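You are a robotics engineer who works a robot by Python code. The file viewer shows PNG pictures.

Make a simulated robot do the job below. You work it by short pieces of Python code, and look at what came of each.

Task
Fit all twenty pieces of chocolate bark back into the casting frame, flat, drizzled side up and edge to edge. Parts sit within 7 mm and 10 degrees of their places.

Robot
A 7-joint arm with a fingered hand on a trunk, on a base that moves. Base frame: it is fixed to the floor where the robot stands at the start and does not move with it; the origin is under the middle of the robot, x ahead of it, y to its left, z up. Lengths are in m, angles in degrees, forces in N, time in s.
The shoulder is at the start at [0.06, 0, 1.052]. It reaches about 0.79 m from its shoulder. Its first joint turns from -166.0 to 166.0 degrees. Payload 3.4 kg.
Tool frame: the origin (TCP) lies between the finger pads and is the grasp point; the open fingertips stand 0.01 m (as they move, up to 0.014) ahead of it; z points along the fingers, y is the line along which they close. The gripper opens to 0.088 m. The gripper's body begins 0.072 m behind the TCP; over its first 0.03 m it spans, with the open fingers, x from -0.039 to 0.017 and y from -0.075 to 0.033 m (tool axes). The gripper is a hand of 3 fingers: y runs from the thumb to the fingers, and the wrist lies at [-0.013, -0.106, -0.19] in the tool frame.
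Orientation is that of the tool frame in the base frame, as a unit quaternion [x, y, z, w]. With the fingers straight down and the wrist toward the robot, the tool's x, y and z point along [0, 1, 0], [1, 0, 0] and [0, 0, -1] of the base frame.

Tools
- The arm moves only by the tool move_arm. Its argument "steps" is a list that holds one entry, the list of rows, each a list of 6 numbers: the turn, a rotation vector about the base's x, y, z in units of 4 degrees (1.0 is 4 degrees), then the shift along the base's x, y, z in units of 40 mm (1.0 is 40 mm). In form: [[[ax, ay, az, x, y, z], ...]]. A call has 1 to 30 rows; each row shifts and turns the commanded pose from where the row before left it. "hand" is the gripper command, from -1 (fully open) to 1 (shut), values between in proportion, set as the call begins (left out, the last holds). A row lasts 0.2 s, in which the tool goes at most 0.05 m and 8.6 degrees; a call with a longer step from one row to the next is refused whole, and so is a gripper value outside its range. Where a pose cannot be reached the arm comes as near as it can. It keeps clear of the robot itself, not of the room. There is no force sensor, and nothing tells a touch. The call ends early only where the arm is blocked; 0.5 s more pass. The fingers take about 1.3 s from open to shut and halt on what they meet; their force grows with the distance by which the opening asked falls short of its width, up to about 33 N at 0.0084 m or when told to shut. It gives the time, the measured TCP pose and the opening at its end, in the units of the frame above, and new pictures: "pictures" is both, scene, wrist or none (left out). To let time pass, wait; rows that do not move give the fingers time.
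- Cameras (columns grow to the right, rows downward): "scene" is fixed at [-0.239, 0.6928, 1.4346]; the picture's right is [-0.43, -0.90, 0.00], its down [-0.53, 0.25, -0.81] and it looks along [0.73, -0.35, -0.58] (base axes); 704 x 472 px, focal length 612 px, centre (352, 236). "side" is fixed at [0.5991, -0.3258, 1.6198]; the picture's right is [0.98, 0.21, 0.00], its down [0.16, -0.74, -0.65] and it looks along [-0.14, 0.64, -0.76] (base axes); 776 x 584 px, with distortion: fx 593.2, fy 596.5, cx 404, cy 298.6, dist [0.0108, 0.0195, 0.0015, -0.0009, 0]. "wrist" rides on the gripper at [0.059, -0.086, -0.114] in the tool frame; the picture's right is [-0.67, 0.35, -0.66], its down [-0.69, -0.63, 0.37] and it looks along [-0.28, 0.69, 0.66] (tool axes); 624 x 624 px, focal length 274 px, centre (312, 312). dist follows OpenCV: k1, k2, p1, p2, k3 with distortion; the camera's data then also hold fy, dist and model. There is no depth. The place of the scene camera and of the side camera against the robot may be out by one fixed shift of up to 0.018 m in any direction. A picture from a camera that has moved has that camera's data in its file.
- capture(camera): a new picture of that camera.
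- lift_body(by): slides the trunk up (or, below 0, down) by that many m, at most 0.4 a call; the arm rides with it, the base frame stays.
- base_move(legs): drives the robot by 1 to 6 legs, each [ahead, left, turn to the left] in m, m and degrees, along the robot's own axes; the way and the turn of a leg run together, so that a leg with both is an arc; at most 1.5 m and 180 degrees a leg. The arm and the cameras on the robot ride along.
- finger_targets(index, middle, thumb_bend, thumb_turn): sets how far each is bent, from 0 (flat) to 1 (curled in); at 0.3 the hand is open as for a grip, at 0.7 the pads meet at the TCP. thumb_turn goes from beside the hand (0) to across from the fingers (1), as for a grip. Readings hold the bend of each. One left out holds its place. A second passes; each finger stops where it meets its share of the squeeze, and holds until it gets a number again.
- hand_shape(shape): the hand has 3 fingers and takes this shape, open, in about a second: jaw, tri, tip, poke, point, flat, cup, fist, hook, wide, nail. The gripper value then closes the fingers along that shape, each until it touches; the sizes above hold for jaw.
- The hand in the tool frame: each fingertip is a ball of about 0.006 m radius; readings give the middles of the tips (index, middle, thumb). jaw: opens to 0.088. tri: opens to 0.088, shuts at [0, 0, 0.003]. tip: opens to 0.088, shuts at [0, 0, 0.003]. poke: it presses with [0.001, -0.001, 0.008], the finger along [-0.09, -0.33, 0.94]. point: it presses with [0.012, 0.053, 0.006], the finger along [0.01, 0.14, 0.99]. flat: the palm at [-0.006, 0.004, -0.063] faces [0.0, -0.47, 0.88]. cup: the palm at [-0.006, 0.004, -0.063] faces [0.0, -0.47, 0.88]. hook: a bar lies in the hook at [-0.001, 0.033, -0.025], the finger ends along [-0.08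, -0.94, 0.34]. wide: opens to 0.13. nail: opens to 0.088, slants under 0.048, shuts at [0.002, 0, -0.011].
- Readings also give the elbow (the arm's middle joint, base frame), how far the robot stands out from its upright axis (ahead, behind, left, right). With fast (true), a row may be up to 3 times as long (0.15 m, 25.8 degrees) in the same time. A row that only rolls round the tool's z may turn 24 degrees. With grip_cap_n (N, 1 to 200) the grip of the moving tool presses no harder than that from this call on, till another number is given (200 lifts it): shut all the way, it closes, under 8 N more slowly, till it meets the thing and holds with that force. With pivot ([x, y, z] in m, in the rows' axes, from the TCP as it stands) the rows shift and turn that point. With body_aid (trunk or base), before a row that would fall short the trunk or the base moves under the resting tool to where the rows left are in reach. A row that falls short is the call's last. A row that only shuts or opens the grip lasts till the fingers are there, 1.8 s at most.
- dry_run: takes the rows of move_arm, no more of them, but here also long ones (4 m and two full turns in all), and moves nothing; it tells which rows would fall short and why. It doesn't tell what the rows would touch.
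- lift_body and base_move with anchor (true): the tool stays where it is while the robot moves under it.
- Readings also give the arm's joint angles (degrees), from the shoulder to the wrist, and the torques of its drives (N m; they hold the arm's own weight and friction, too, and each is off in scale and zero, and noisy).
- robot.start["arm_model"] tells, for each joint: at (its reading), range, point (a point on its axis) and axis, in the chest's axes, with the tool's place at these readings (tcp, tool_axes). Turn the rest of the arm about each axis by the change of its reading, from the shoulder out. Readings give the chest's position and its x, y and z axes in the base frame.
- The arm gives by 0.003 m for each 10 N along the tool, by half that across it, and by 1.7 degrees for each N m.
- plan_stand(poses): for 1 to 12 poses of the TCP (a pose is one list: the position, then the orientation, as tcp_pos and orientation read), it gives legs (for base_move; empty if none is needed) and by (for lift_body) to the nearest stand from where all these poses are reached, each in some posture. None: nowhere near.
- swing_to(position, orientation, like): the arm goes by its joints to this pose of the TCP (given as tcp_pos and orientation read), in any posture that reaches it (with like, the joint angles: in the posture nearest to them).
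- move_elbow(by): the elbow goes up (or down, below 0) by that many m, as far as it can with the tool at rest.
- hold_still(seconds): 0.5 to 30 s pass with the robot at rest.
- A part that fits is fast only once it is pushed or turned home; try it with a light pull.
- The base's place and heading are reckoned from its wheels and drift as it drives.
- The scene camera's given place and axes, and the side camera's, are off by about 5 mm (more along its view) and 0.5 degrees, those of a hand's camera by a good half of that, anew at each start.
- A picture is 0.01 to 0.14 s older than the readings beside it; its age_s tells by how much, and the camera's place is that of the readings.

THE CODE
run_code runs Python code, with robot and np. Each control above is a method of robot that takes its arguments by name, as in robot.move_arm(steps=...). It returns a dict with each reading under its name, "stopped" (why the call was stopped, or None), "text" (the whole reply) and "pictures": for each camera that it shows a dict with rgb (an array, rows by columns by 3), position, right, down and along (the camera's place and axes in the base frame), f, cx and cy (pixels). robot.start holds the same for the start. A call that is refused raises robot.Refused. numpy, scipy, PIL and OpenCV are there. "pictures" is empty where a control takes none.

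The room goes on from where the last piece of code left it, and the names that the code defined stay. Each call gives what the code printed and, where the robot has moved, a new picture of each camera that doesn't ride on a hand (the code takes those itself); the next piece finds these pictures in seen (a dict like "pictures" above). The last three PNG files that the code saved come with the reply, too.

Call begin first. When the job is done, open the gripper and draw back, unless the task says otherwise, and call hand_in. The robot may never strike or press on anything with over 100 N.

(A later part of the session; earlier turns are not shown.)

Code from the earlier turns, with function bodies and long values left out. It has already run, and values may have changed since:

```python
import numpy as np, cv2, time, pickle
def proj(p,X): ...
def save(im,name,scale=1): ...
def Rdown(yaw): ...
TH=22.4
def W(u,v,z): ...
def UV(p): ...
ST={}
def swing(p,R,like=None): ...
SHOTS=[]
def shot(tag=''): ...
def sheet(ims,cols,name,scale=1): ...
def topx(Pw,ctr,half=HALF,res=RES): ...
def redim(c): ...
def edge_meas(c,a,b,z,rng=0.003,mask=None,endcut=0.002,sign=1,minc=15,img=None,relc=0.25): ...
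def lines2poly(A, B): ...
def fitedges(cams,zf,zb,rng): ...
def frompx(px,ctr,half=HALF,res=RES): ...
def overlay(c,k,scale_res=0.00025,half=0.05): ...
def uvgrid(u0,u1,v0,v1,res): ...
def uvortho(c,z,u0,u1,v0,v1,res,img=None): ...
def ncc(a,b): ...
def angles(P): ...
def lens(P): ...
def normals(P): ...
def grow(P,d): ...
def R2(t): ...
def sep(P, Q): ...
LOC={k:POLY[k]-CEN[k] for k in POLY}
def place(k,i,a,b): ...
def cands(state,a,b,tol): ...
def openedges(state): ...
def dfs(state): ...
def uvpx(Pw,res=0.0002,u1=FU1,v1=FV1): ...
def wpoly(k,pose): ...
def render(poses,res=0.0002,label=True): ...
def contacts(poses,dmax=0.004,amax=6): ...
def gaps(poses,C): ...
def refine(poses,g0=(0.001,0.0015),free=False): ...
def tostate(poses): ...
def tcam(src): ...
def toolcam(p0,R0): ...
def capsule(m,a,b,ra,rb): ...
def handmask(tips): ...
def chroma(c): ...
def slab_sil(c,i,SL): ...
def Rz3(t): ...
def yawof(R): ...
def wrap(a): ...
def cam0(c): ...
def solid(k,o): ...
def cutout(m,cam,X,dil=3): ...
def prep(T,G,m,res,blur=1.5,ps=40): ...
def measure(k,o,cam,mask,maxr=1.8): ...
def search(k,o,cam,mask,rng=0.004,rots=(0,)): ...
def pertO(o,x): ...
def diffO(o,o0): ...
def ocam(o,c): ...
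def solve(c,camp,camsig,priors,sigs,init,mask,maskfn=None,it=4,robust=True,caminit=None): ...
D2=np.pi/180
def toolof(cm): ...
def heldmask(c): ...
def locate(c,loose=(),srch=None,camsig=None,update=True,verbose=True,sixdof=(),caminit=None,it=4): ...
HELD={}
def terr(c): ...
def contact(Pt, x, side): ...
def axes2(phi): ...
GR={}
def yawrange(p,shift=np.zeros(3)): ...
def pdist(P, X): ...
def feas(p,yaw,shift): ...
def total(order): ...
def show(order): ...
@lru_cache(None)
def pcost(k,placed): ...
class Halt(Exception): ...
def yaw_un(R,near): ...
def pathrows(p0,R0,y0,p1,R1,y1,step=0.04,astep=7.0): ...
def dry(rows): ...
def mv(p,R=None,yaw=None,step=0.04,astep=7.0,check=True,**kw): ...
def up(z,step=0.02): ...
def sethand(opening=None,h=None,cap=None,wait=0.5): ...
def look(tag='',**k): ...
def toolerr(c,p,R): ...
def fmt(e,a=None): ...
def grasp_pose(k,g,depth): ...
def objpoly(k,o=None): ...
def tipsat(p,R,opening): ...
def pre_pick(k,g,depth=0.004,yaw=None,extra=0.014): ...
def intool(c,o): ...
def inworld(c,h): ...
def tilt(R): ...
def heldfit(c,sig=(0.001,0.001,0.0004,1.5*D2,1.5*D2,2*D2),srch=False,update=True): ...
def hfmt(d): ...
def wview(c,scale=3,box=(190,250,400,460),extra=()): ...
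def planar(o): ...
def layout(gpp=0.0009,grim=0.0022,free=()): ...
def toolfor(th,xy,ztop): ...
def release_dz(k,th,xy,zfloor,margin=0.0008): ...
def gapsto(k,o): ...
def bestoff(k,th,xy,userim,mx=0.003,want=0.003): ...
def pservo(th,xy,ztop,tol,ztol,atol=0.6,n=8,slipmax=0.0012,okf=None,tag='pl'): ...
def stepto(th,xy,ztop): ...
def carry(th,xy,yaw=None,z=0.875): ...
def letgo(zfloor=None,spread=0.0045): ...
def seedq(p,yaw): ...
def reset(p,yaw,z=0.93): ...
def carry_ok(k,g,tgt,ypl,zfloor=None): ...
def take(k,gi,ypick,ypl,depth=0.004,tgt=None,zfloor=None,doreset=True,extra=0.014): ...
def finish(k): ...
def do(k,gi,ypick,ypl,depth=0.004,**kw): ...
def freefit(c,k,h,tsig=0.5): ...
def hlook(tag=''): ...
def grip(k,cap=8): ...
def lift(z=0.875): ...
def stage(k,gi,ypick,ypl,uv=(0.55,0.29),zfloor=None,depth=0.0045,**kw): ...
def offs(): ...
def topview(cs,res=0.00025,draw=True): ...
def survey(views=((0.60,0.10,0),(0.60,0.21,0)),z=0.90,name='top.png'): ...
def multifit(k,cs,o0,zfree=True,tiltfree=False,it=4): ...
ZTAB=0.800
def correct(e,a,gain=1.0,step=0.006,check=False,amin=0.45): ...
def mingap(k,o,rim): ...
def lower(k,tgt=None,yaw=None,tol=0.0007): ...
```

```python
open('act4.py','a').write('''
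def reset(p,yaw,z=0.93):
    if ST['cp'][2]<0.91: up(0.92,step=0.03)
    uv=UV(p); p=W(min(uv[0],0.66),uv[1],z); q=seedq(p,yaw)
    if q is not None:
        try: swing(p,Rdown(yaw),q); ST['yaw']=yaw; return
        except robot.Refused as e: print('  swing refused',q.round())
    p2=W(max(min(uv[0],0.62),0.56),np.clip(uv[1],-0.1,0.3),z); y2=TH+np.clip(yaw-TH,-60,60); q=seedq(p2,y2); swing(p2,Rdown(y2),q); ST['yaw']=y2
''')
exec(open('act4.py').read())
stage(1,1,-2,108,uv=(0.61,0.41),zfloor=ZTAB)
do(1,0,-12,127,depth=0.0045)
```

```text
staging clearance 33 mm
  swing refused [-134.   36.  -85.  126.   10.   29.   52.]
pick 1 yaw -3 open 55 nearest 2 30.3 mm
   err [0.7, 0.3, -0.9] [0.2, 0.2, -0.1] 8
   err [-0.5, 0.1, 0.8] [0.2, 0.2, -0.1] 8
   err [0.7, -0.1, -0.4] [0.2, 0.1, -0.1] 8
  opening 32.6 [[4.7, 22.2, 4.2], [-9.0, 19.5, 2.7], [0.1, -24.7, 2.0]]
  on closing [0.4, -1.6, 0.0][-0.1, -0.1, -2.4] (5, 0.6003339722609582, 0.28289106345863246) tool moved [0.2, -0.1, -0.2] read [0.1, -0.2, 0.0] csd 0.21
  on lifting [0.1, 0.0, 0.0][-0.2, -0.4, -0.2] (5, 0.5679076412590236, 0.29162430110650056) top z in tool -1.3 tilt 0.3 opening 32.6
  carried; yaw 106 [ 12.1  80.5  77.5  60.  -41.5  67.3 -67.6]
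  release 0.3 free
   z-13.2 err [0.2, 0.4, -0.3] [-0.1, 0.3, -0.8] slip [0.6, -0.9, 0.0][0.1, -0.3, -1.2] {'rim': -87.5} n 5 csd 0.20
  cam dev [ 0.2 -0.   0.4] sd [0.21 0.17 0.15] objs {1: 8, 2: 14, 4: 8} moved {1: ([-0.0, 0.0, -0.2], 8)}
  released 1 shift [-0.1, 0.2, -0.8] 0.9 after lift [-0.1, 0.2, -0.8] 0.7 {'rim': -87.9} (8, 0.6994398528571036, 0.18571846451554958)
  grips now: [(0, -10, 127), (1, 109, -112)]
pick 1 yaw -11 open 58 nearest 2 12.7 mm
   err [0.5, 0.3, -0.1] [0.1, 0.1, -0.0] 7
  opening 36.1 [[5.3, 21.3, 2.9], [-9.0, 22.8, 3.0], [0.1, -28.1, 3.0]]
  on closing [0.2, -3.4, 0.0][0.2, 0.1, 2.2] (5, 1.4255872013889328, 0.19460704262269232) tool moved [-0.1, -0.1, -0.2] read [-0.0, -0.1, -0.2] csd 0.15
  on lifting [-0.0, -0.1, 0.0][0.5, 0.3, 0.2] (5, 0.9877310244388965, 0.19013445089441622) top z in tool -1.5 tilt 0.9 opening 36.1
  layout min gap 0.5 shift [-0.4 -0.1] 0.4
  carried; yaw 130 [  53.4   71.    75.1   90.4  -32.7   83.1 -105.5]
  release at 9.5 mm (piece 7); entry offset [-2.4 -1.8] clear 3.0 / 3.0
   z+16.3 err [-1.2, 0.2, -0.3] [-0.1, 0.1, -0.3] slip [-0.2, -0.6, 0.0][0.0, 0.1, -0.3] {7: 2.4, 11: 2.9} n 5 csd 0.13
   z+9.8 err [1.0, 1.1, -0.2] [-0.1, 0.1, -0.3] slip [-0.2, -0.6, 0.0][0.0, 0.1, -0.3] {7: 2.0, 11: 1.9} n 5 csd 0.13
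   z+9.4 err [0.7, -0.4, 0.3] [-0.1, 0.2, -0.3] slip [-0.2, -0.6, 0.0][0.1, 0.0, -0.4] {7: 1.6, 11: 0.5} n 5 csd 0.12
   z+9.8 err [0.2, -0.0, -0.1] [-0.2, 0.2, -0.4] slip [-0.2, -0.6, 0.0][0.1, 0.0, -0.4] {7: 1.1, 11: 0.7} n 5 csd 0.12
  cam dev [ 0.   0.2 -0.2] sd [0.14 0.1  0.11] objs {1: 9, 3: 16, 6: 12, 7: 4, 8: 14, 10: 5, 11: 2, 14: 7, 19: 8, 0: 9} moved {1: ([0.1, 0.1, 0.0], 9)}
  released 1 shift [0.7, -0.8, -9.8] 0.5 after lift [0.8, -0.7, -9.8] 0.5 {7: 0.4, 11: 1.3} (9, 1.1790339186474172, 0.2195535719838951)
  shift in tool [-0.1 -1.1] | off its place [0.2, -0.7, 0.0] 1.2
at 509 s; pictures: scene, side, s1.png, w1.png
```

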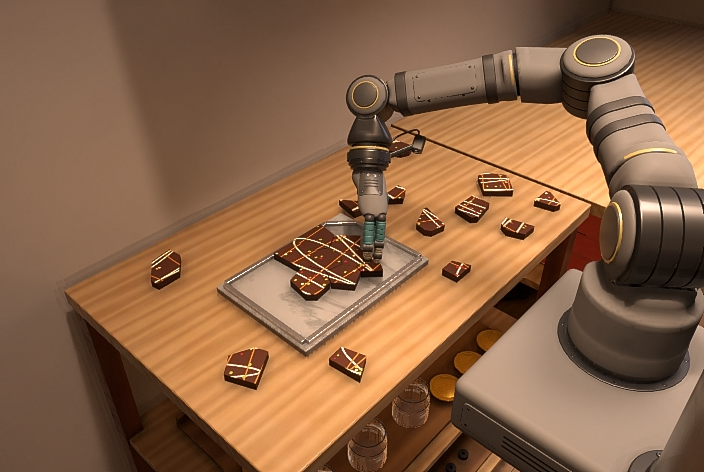

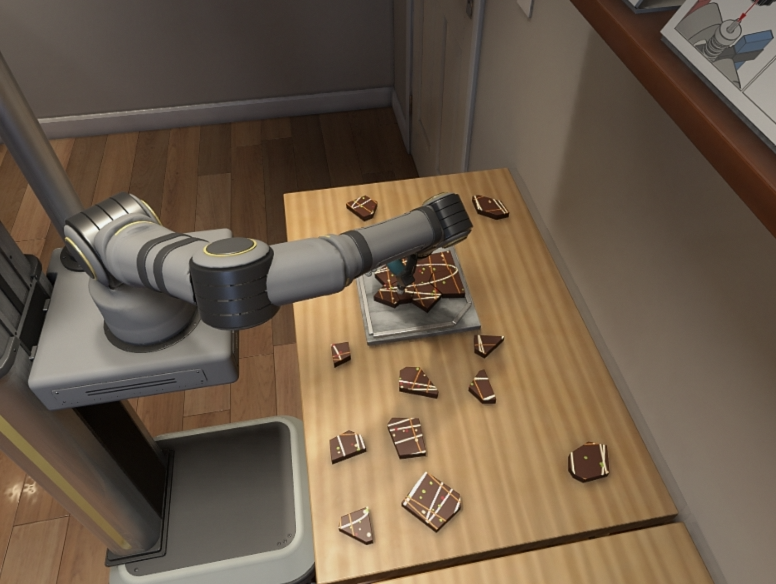

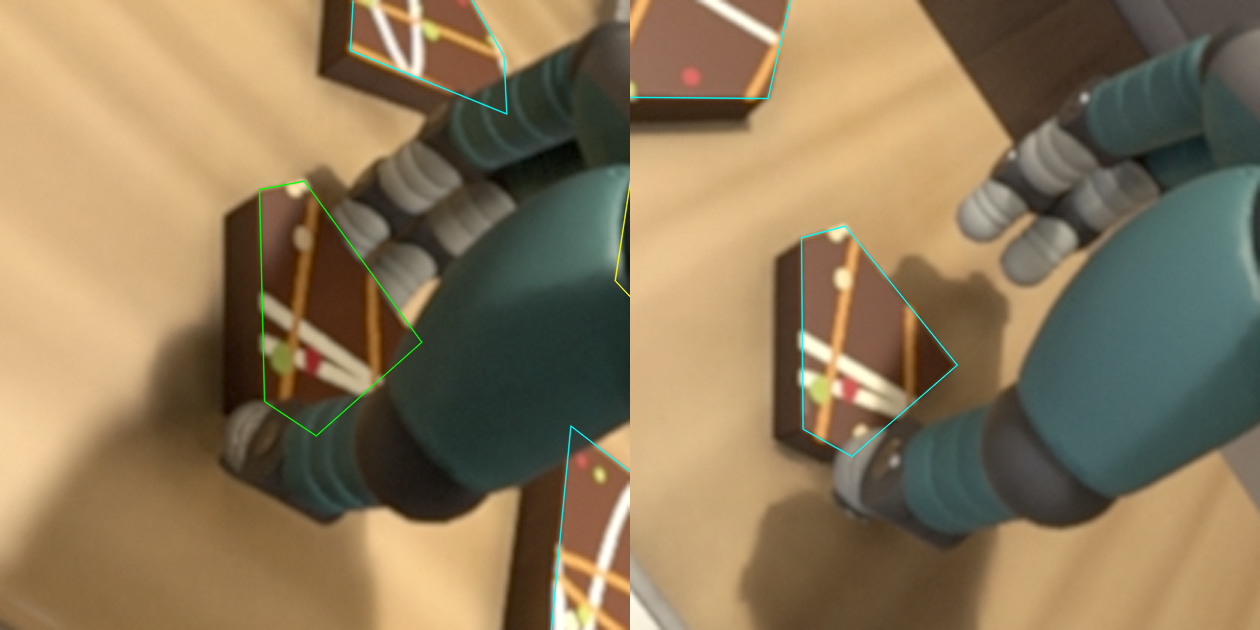

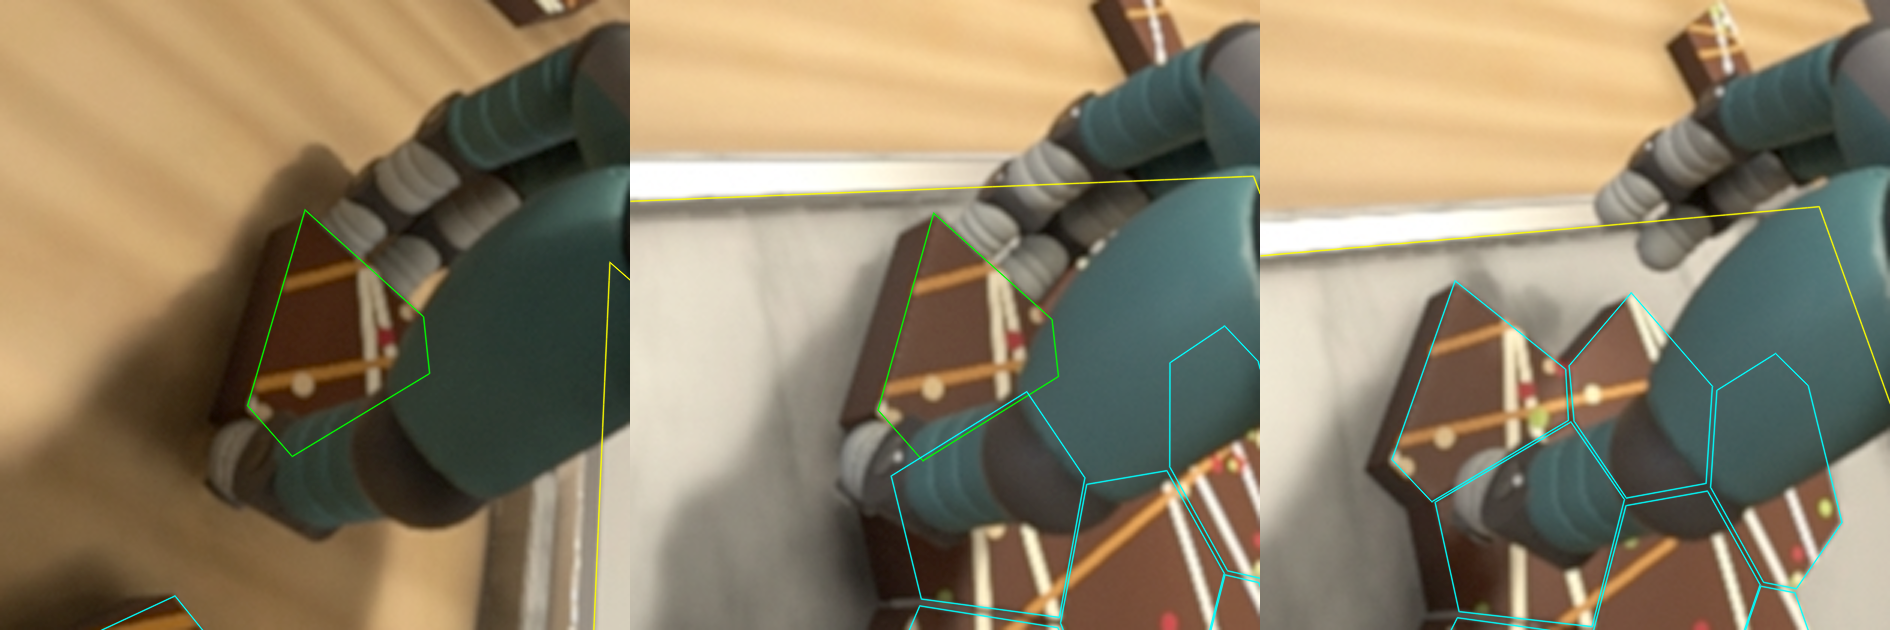

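```python
do(12,0,-104,-78,depth=0.003)
```

```text
pick 12 yaw -105 open 59 nearest 16 29.6 mm
   err [1.2, 0.6, 1.1] [-0.0, -0.1, 0.2] 11
   err [-0.1, 0.2, 0.6] [-0.1, -0.1, 0.3] 10
   err [0.7, 0.3, -0.1] [-0.0, -0.1, 0.2] 11
  opening 36.5 [[4.8, 24.1, 4.6], [-10.2, 23.1, 3.0], [-1.0, -26.3, 2.9]]
  on closing [-0.0, -0.7, 0.0][0.1, 0.2, -0.7] (8, 0.37984779613949043, 0.19031653366941037) tool moved [-0.0, -0.1, 0.2] read [0.0, 0.0, 0.2] csd 0.14
  on lifting [0.5, 0.1, 0.0][0.5, -0.6, 0.8] (9, 0.36900249207444547, 0.19176396157273326) top z in tool 0.3 tilt 0.6 opening 36.7
  layout min gap 0.5 shift [-0.1 -0.5] -0.2
  carried; yaw -78 [-52.1  53.7 -37.   75.3  -7.9  67.6 108. ]
  release at 10.0 mm (piece 3); entry offset [1.5 2. ] clear 3.0 / 1.7
   z+15.8 err [0.2, 1.1, 0.2] [-0.0, -0.1, 0.0] slip [-0.3, 0.3, -0.1][-0.5, 0.9, -0.6] {3: 2.1, 14: 2.5, 'rim': 0.6} n 9 csd 0.19
   z+10.7 err [-1.6, -0.9, -0.5] [-0.5, 0.3, 0.8] slip [0.4, 0.0, -0.1][-0.4, 1.5, 0.2] {3: 1.5, 14: 2.8, 'rim': 0.5} n 9 csd 0.18
   z+9.9 err [0.0, -0.5, 0.3] [-0.2, 0.5, -0.0] slip [0.5, -0.1, -0.1][-0.5, 1.5, 0.2] {3: 1.7, 14: 1.1, 'rim': 1.9} n 9 csd 0.19
  cam dev [-1.  -1.   0.4] sd [0.2  0.15 0.16] objs {3: 15, 6: 9, 11: 3, 12: 12, 14: 6, 19: 1, 0: 13} moved {12: ([0.1, 0.0, -0.0], 12)}
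  released 12 shift [-0.8, 0.2, -9.9] 0.4 after lift [-0.7, 0.2, -9.9] 0.3 {3: 2.0, 14: 0.4, 'rim': 2.6} (12, 0.5721926804102012, 0.14976146365806134)
  shift in tool [-0.7 -0.3] | off its place [-0.9, 0.2, 0.0] 0.1
at 535 s; pictures: scene, side, w12.png
```

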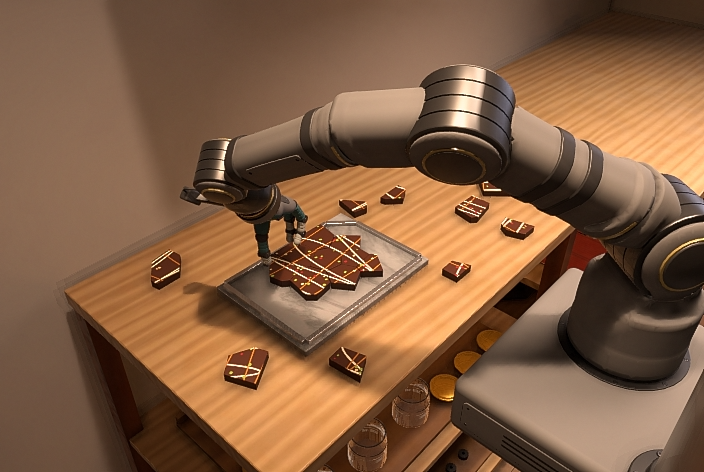

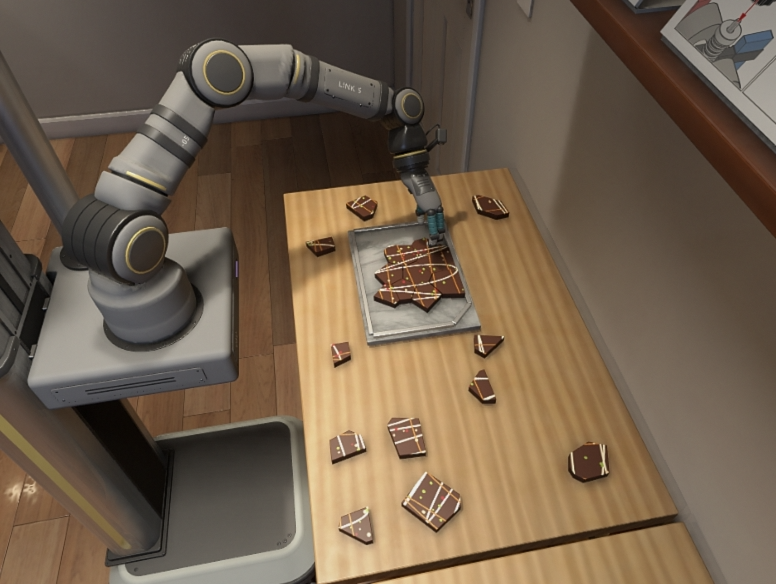

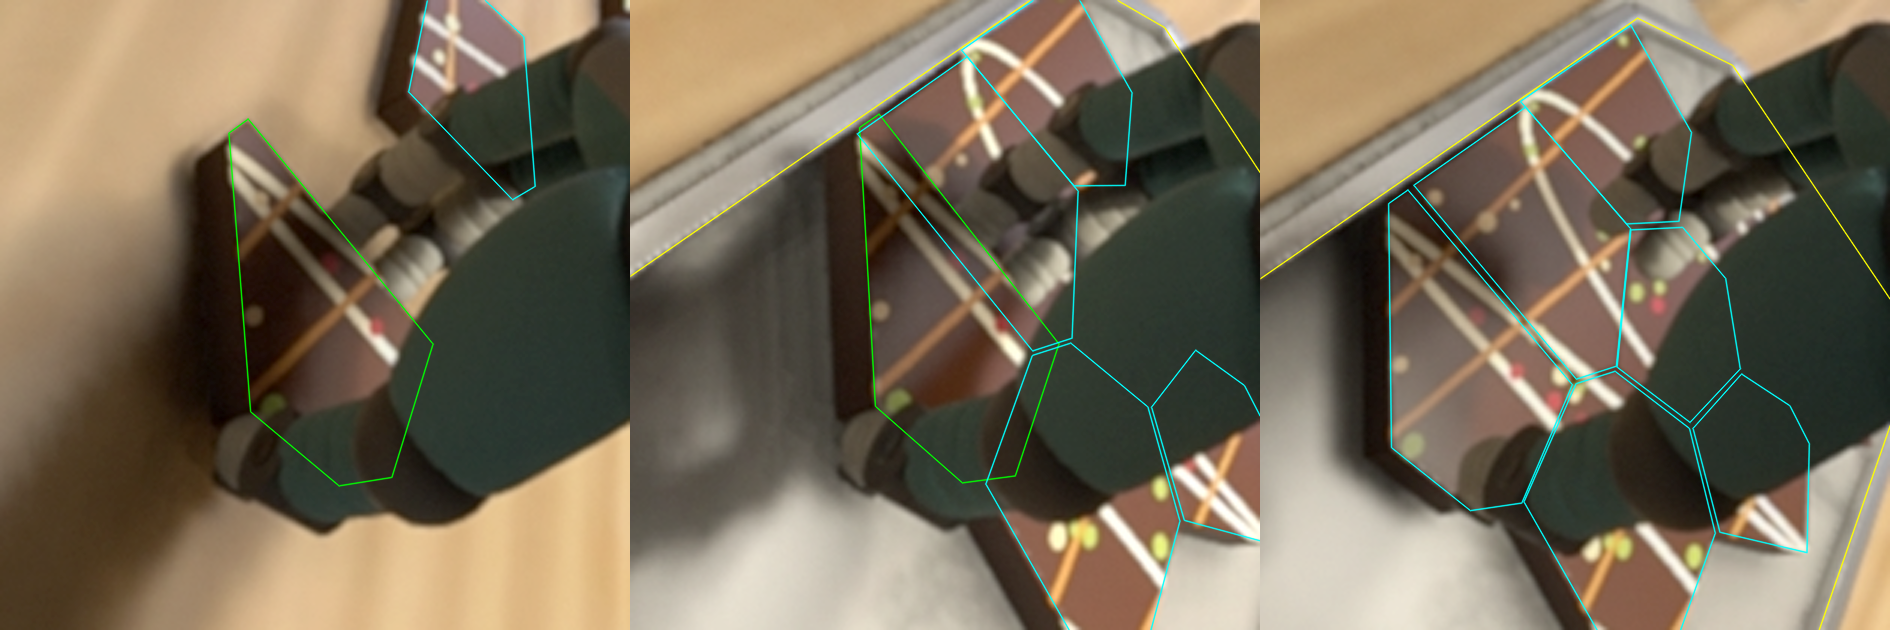

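```python
cg=take(9,0,61,-14,depth=0.004,extra=0.012); save(wview(cg,4),'w.png')
```

```text
pick 9 yaw 62 open 53 nearest slab 3.3 mm
   err [0.1, 0.5, -0.8] [0.2, -0.1, 0.1] 6
   err [0.7, -0.2, -0.3] [0.2, -0.1, 0.1] 6
  opening 30.2 [[5.6, 17.5, 2.4], [-9.2, 20.6, 3.7], [0.4, -25.3, 3.0]]
  on closing [-0.9, -1.8, -0.0][-0.1, -0.1, 0.4] (4, 2.0022675650652073, 0.12774460828582582) tool moved [-0.1, 0.1, -0.2] read [-0.1, 0.1, -0.4] csd 0.10
  on lifting [0.2, -0.3, -0.0][-0.3, -0.4, 2.4] (4, 1.7805070313803912, 0.11713417322551228) top z in tool -1.0 tilt 0.9 opening 30.7
at 550 s; pictures: scene, side, w.png
```

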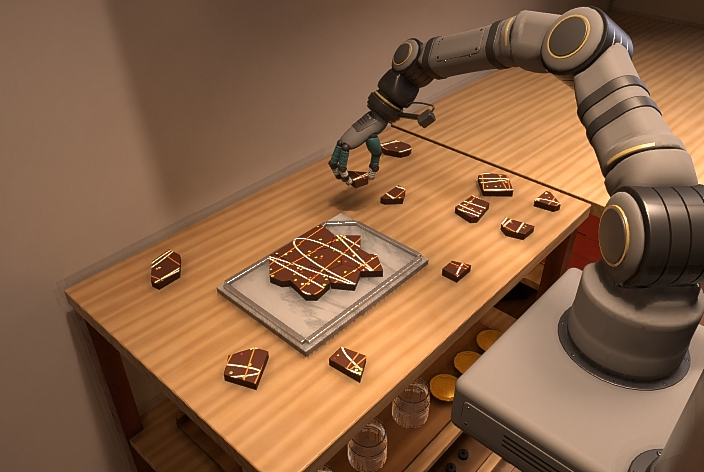

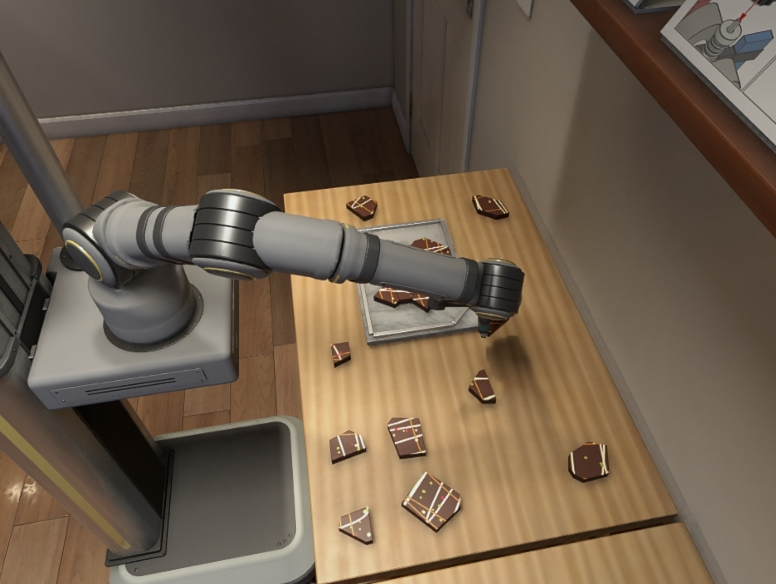

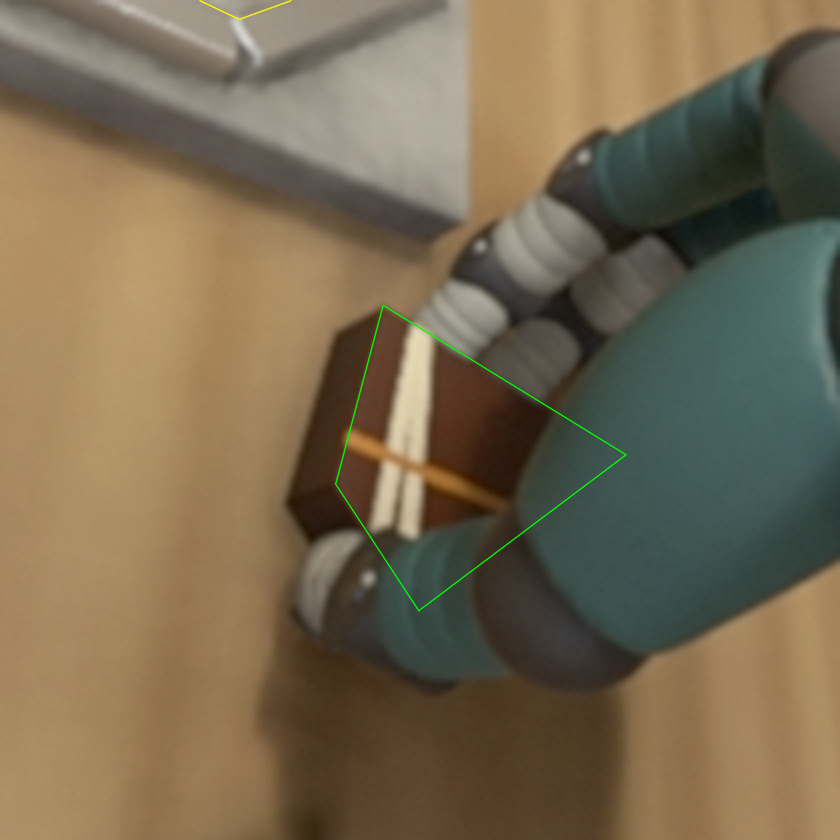

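```python
open('act4.py','a').write('''
if '_measure0' not in globals(): _measure0=measure
def edgeobs(k,o,cam,mask):
    Rl=o['R'].T; lc=dict(cam); lc.update(position=Rl@(cam['position']-o['t']),right=Rl@cam['right'],down=Rl@cam['down'],along=Rl@cam['along'])
    P=LOC[k]; N=normals(P); out=[]; img=cam['rgb'][...,:2].astype(np.float32).mean(2)
    for i in range(len(P)):
        a,b=P[i],P[(i+1)%len(P)]; sl=N[i]@(a-lc['position'][:2])/lc['position'][2]
        if -0.12<sl<0.05: continue
        z=0 if sl>0 else -0.0132
        t,d,ok,mmpp,lo,hi,n=edge_meas(lc,a,b,z,0.0012,mask,img=img,minc=30,relc=0.35)
        if ok.sum()<4: continue
        ok&=lo<np.percentile(lo[ok],30)*1.25+4
        ix=np.where(ok)[0]
        for grp in np.array_split(ix,max(1,len(ix)//7)):
            if len(grp)<4 or np.std(d[grp])>0.0003: continue
            X=np.r_[a+(b-a)*t[grp].mean(),z]; dd=np.mean(d[grp])+0.00036*mmpp; u0=proj(lc,X)
            Jp=np.stack([proj(lc,X+[1e-4,0,0])-u0,proj(lc,X+[0,1e-4,0])-u0],1)/1e-4
            out.append((X,u0+Jp@(n*dd),np.vstack([n@np.linalg.inv(Jp)/0.00013,[0,0]]),0.2))
    return out
def measure(k,o,cam,mask,maxr=1.8):
    out=_measure0(k,o,cam,mask,maxr)
    if k and k==HELD.get('k') and USE_EDGES and len(out)>0: out=out+edgeobs(k,o,cam,mask)
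    return out
''')
exec(open('act4.py').read())
cl_=shot('lift2'); keep=HELD['o']
for USE_EDGES in (False,True):
    for c in (cg,SHOTS[-2],cl_):
        HELD['o']=keep; d=heldfit(c,sig=(0.001,0.001,0.00012,0.5*D2,0.5*D2,3*D2),update=False); print(USE_EDGES,c['tag'],hfmt(d),c['hinfo'],(c['hsd'][5]/D2).round(2))
save(wview(cl_,4),'w.png')
```

```text
False grip9 [-0.4, 0.3, -0.0][-0.2, -0.5, -1.8] (4, 1.36275497011603, 0.12718632549308512) 0.38
False lift [-0.1, -0.0, -0.0][-0.2, -0.4, 0.2] (4, 1.1763207007053444, 0.11796801547546423) 0.35
False lift2 [-0.5, 0.1, -0.0][-0.3, -0.3, -1.0] (3, 1.8039277614363147, 0.11281538157833364) 0.38
True grip9 [-0.2, 0.3, -0.0][-0.0, -0.1, -2.3] (7, 1.1859020759019934, 0.15779061199721253) 0.35
True lift [0.1, 0.0, -0.0][-0.0, 0.1, -0.4] (5, 1.4773853842604985, 0.13663360173759656) 0.36
True lift2 [-0.3, 0.1, -0.0][-0.1, 0.3, -1.6] (6, 0.7413417631319725, 0.15656649768216688) 0.36
at 550 s; pictures: w.png
```

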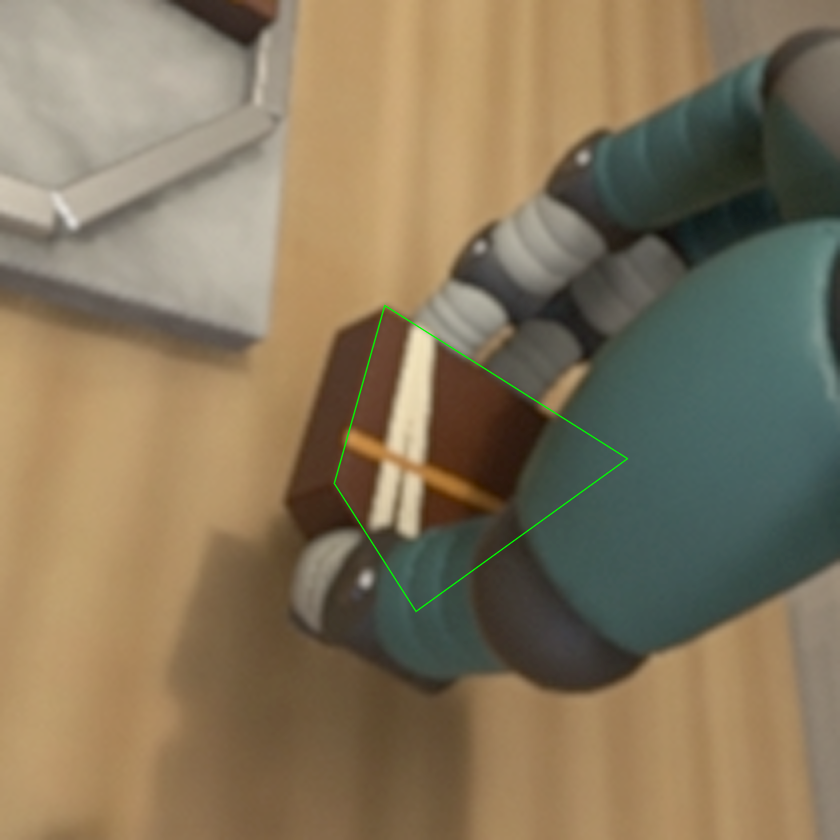

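```python
USE_EDGES=True; HELD['o']=HELD['o0']=cl_['held']
c,ok=lower(9,yaw=-14); v1=wview(c,3); save(v1,'w9.png')
if not ok: raise Halt('not settled')
c1,c2=finish(9); sheet([v1,wview(c2,3)],2,'w9.png')
do(10,3,101,10,depth=0.0035,extra=0.012)
```

```text
layout min gap 0.5 shift [-0.3 -0.2] 0.1
  carried; yaw -14 [-59.7  43.4 -45.7  98.5  15.5  20.2  31.7]
  release at 4.3 mm (rim); entry offset [-0.4  3. ] clear 2.4 / 2.4
   z+15.0 err [0.2, 0.5, 1.0] [-0.1, 0.1, 0.2] slip [-0.2, -0.4, -0.0][-0.2, -0.1, 0.7] {12: 2.3, 'rim': 2.6} n 3 csd 0.11
   z+8.8 err [0.1, 0.6, -0.3] [-0.0, 0.0, 0.2] slip [-0.2, -0.4, -0.0][-0.2, -0.1, 0.7] {12: 2.3, 'rim': 2.4} n 3 csd 0.11
   z+5.3 err [1.6, -2.2, -0.8] [-0.1, 0.1, 0.2] slip [-0.2, -0.4, -0.0][-0.2, -0.1, 0.6] {12: 1.5, 'rim': 3.6} n 3 csd 0.10
   z+4.5 err [-0.0, -0.5, 0.1] [-0.1, 0.2, -0.5] slip [-0.4, -0.4, -0.0][-0.2, -0.1, -0.0] {12: 1.6, 'rim': 1.8} n 4 csd 0.10
  cam dev [ 0.3 -0.4 -1. ] sd [0.12 0.11 0.11] objs {3: 10, 4: 17, 6: 13, 7: 9, 8: 14, 9: 6, 11: 6, 12: 5, 14: 19, 19: 12, 0: 3} moved {9: ([0.1, -0.0, 0.1], 6)}
  released 9 shift [-0.7, -1.4, -4.5] -0.2 after lift [-0.6, -1.4, -4.5] -0.0 {12: 0.1, 'rim': 2.4} (6, 1.7195559233737017, 0.13658097688250004)
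  shift in tool [-1.5 -0.2] | off its place [-0.9, -1.1, 0.0] 0.5
pick 10 yaw 102 open 47 nearest slab 36.5 mm
   err [-1.3, 0.8, -0.7] [-0.0, -0.1, -0.0] 6
   err [-0.4, 0.1, -0.5] [-0.1, -0.1, 0.0] 6
  opening 26.9 [[5.5, 20.3, 4.7], [-8.7, 18.1, 2.9], [-1.1, -21.1, 2.8]]
  on closing [0.3, -0.5, 0.0][-0.0, -0.3, -1.3] (10, 0.6097262613674754, 0.21867006365057198) tool moved [-0.2, -0.1, -0.0] read [-0.1, -0.1, -0.1] csd 0.34
  on lifting [0.3, -0.1, 0.0][-0.0, -0.7, 1.3] (8, 0.4231321864178468, 0.22016940121783765) top z in tool -0.1 tilt 1.0 opening 27.4
  layout min gap 0.5 shift [-0.2 -0.6] 0.0
  carried; yaw 11 [-41.8  35.6 -24.7 100.1  30.5  11.6 -12.4]
  release at 3.3 mm (rim); entry offset [0.8 1.8] clear 3.0 / 1.8
   z+15.9 err [-1.0, 0.5, 0.1] [0.4, 0.1, 0.4] slip [0.1, -0.5, 0.0][0.1, -0.4, -1.2] {9: 2.5, 'rim': 0.1} n 5 csd 0.14
   z+8.1 err [-0.8, -0.8, 0.4] [-0.1, -0.1, -0.2] slip [0.3, -0.5, -0.0][0.0, 0.2, -1.8] {9: 2.7, 'rim': 1.0} n 6 csd 0.15
   z+8.4 err [1.6, -1.1, 0.1] [-0.3, -0.1, -0.2] slip [0.3, -0.5, -0.0][-0.0, 0.4, -1.7] {9: 3.0, 'rim': 0.7} n 8 csd 0.14
   z+8.5 err [0.2, -0.1, 0.0] [0.2, 0.0, -0.1] slip [0.2, -0.5, -0.0][0.1, -0.1, -1.7] {9: 1.9, 'rim': 1.8} n 4 csd 0.14
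   z+3.6 err [-0.6, -0.3, -0.2] [0.3, 0.0, 0.1] slip [0.2, -0.5, 0.0][0.1, -0.2, -1.6] {9: 1.6, 'rim': 1.3} n 5 csd 0.14
  cam dev [-0.8 -0.1 -0.4] sd [0.13 0.14 0.14] objs {3: 16, 4: 11, 6: 13, 8: 6, 9: 1, 10: 6, 12: 13, 14: 14, 19: 7, 0: 1} moved {10: ([0.0, 0.0, -0.2], 6)}
  released 10 shift [-0.3, 0.8, -3.6] 0.6 after lift [-0.3, 0.8, -3.6] 0.4 {9: 2.5, 'rim': 1.2} (6, 1.4134055681957474, 0.1615177869373579)
  shift in tool [ 0.9 -0.2] | off its place [0.1, 0.5, 0.0] 0.3
at 591 s; pictures: scene, side, w9.png, w10.png
```

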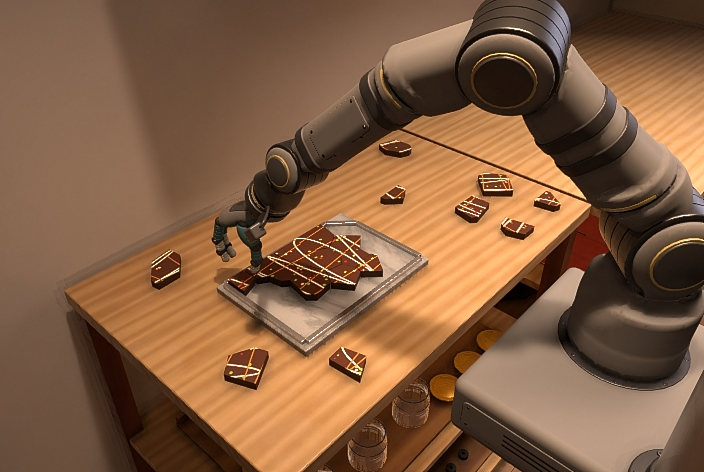

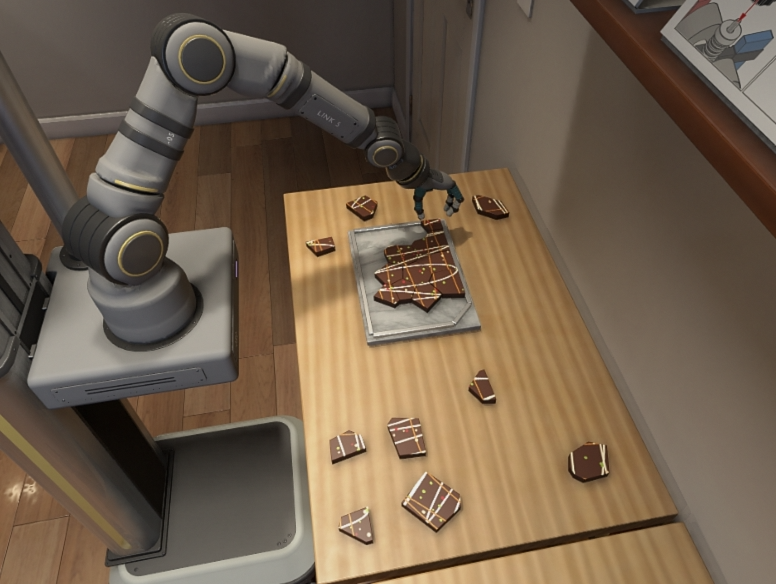

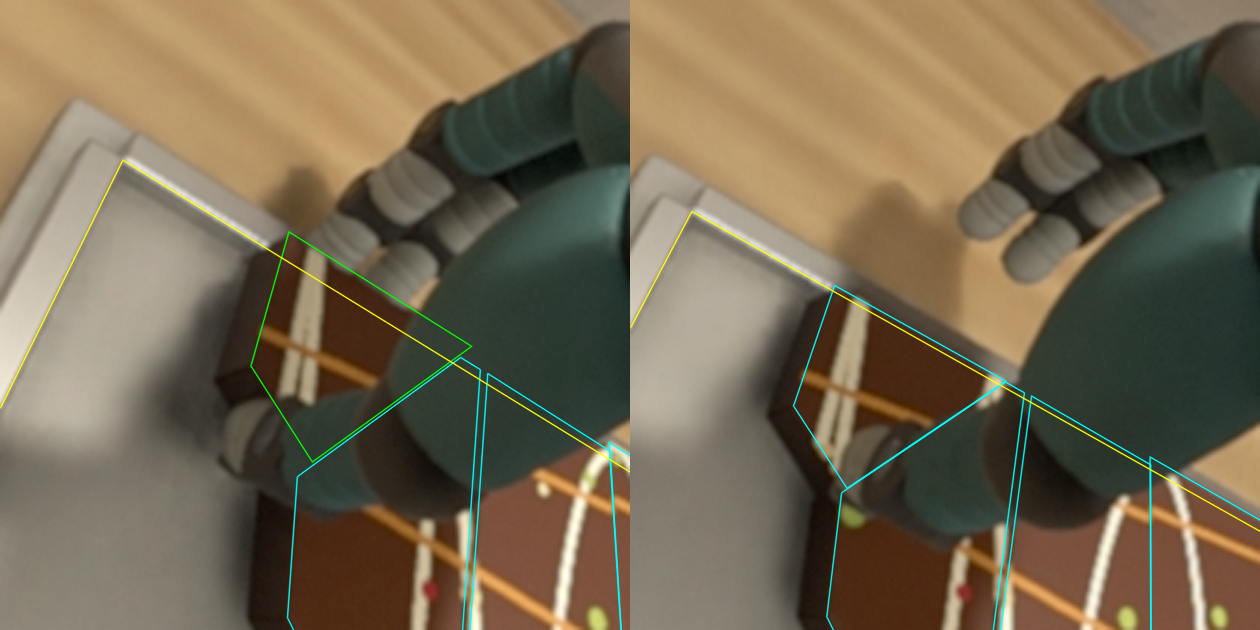

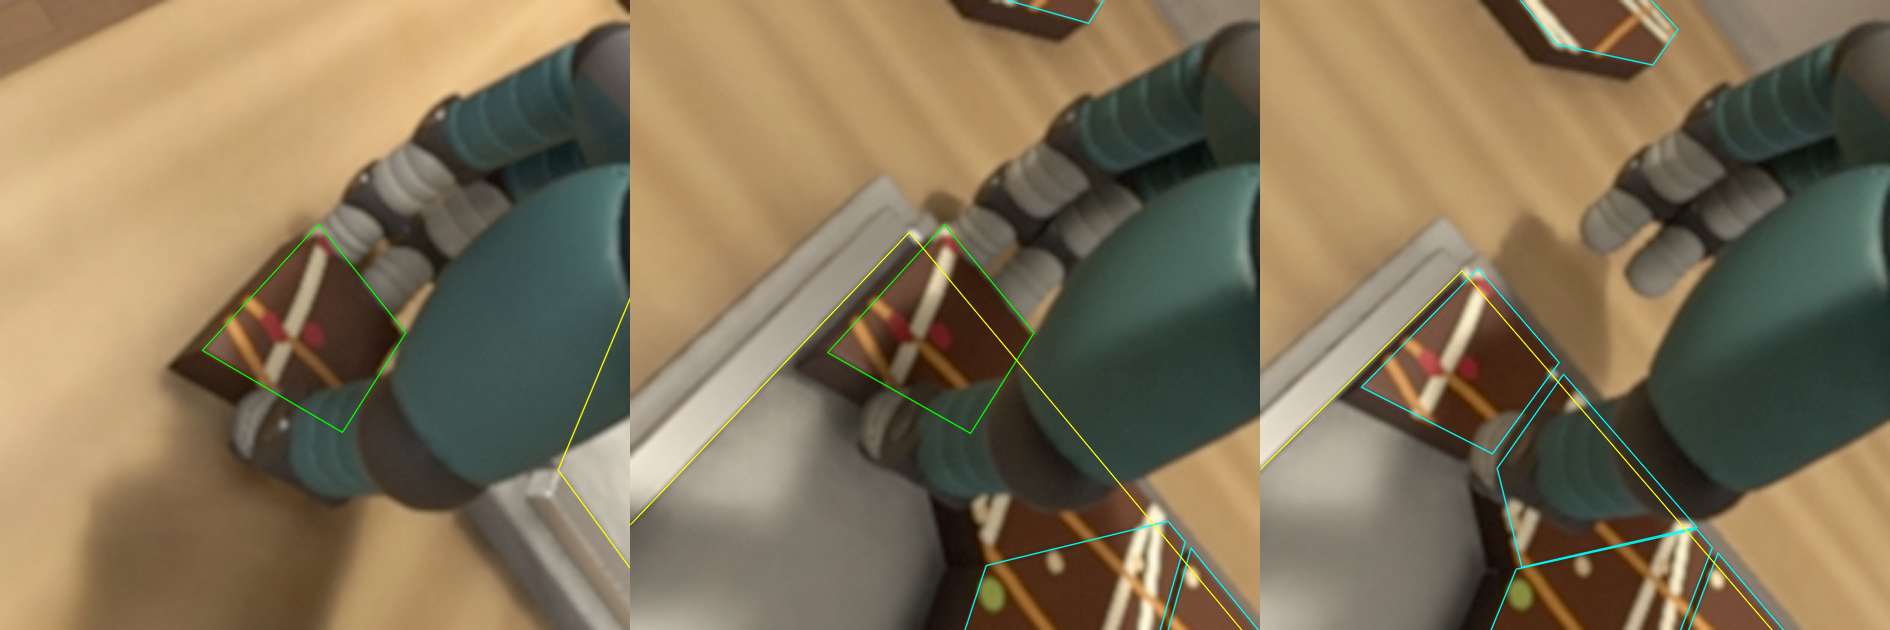

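```python
cs=survey(((0.63,0.22,0),(0.59,0.10,0)))
do(15,1,107,18,depth=0.003)
```

```text
cam dev [ 0.4  0.  -0.8] sd [0.15 0.13 0.11] objs {1: 7, 3: 16, 4: 17, 6: 5, 7: 9, 8: 14, 9: 6, 10: 6, 11: 10, 12: 13, 14: 19, 19: 12, 0: 14} moved {}
  cam dev [-1.7 -0.8  2.3] sd [0.11 0.07 0.08] objs {1: 9, 3: 16, 4: 7, 6: 13, 7: 9, 8: 14, 9: 6, 10: 6, 11: 9, 12: 13, 13: 4, 14: 12, 16: 10, 18: 3, 19: 12, 0: 11} moved {}
off {1: [0.2, -0.7, 1.2], 3: [-0.9, -0.8, -0.1], 6: [0.9, 0.5, -0.1], 7: [-0.5, 0.5, 1.0], 8: [-0.2, 0.4, -0.0], 9: [-0.9, -1.0, 0.4], 10: [0.3, 0.5, 0.3], 11: [-0.8, -0.0, 0.5], 12: [-0.9, 0.2, 0.2], 14: [-0.3, 0.3, 0.2], 19: [-0.4, -0.0, -0.1]}
gaps {(14, 19): [1.5, 1.4], (10, 0): [1.4, 1.5], (11, 19): [1.4, 1.6], (11, 14): [1.6, 1.7], (12, 14): [0.3, 0.6], (12, 0): [2.6, 2.6], (9, 10): [2.4, 2.6], (9, 12): [0.1, 0.2], (9, 0): [2.5, 2.8], (3, 12): [2.1, 1.9], (3, 14): [1.0, 1.0], (3, 19): [0.3, 0.3], (3, 6): [0.1, -0.1], (3, 0): [2.7, 2.5], (6, 0): [0.8, 0.8], (6, 19): [1.9, 2.0], (6, 8): [2.1, 2.1], (8, 19): [0.7, 1.0], (7, 8): [1.0, 1.7], (7, 19): [0.6, 0.9], (7, 11): [0.6, 0.8], (1, 7): [0.4, 0.6], (1, 11): [1.8, 1.3]}
pick 15 yaw 108 open 49 nearest 16 60.2 mm
   err [-0.7, -0.4, -0.4] [0.0, 0.0, 0.1] 4
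  opening 29.4 [[4.9, 19.5, 3.5], [-8.8, 19.7, 3.0], [0.8, -21.7, 1.2]]
  on closing [-0.8, -0.2, -0.0][-0.0, 0.0, 0.6] (5, 0.7229689692622017, 0.15684355691551036) tool moved [-0.2, -0.1, -0.1] read [-0.2, -0.0, -0.1] csd 0.17
  on lifting [-0.0, 0.1, -0.0][-0.2, -0.0, -0.1] (3, 0.7555305681734884, 0.12772492547819095) top z in tool 0.2 tilt 0.3 opening 29.4
  layout min gap 0.5 shift [-0.1  0.2] 0.1
  carried; yaw 19 [-30.7  28.  -10.5 109.   19.1   6.9 -13.7]
  release at 10.5 mm (piece 10); entry offset [-2.4  1.8] clear 2.9 / 1.4
   z+15.4 err [-0.7, -0.3, 0.6] [-0.2, 0.4, -0.1] slip [-0.1, -1.1, -0.0][-0.3, 0.0, -0.1] {9: 3.2, 10: 2.1, 12: 3.1, 'rim': -0.4} n 3 csd 0.11
   z+10.2 err [2.4, 0.1, 0.4] [-0.2, 0.4, -0.2] slip [-0.1, -1.1, -0.0][-0.3, 0.0, -0.2] {9: 2.6, 10: 3.6, 12: 1.1, 'rim': 1.8} n 3 csd 0.11
   z+10.1 err [0.7, 0.3, 0.6] [-0.3, 0.4, -0.2] slip [-0.1, -1.1, -0.0][-0.3, -0.0, -0.2] {9: 1.1, 10: 2.1, 12: 0.7, 'rim': 1.9} n 3 csd 0.11
   z+10.4 err [0.2, 0.4, 0.3] [-0.3, 0.4, -0.2] slip [-0.1, -1.0, -0.0][-0.3, 0.0, -0.2] {9: 0.6, 10: 1.6, 12: 0.4, 'rim': 2.0} n 3 csd 0.12
  cam dev [0.7 1.  0.5] sd [0.11 0.13 0.12] objs {2: 2, 3: 15, 6: 13, 7: 1, 8: 10, 9: 5, 10: 6, 11: 5, 12: 6, 14: 19, 15: 5, 19: 12, 0: 5} moved {15: ([-0.1, -0.0, -0.1], 5)}
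  released 15 shift [0.1, 1.3, -10.4] -0.1 after lift [-0.0, 1.3, -10.4] -0.2 {9: 1.3, 10: 1.0, 12: 1.7, 'rim': 0.8} (5, 0.4386395197982864, 0.13448481934909876)
  shift in tool [1.2 0.4] | off its place [-0.3, 1.0, 0.0] 0.1
at 621 s; pictures: scene, side, top.png, w15.png
```

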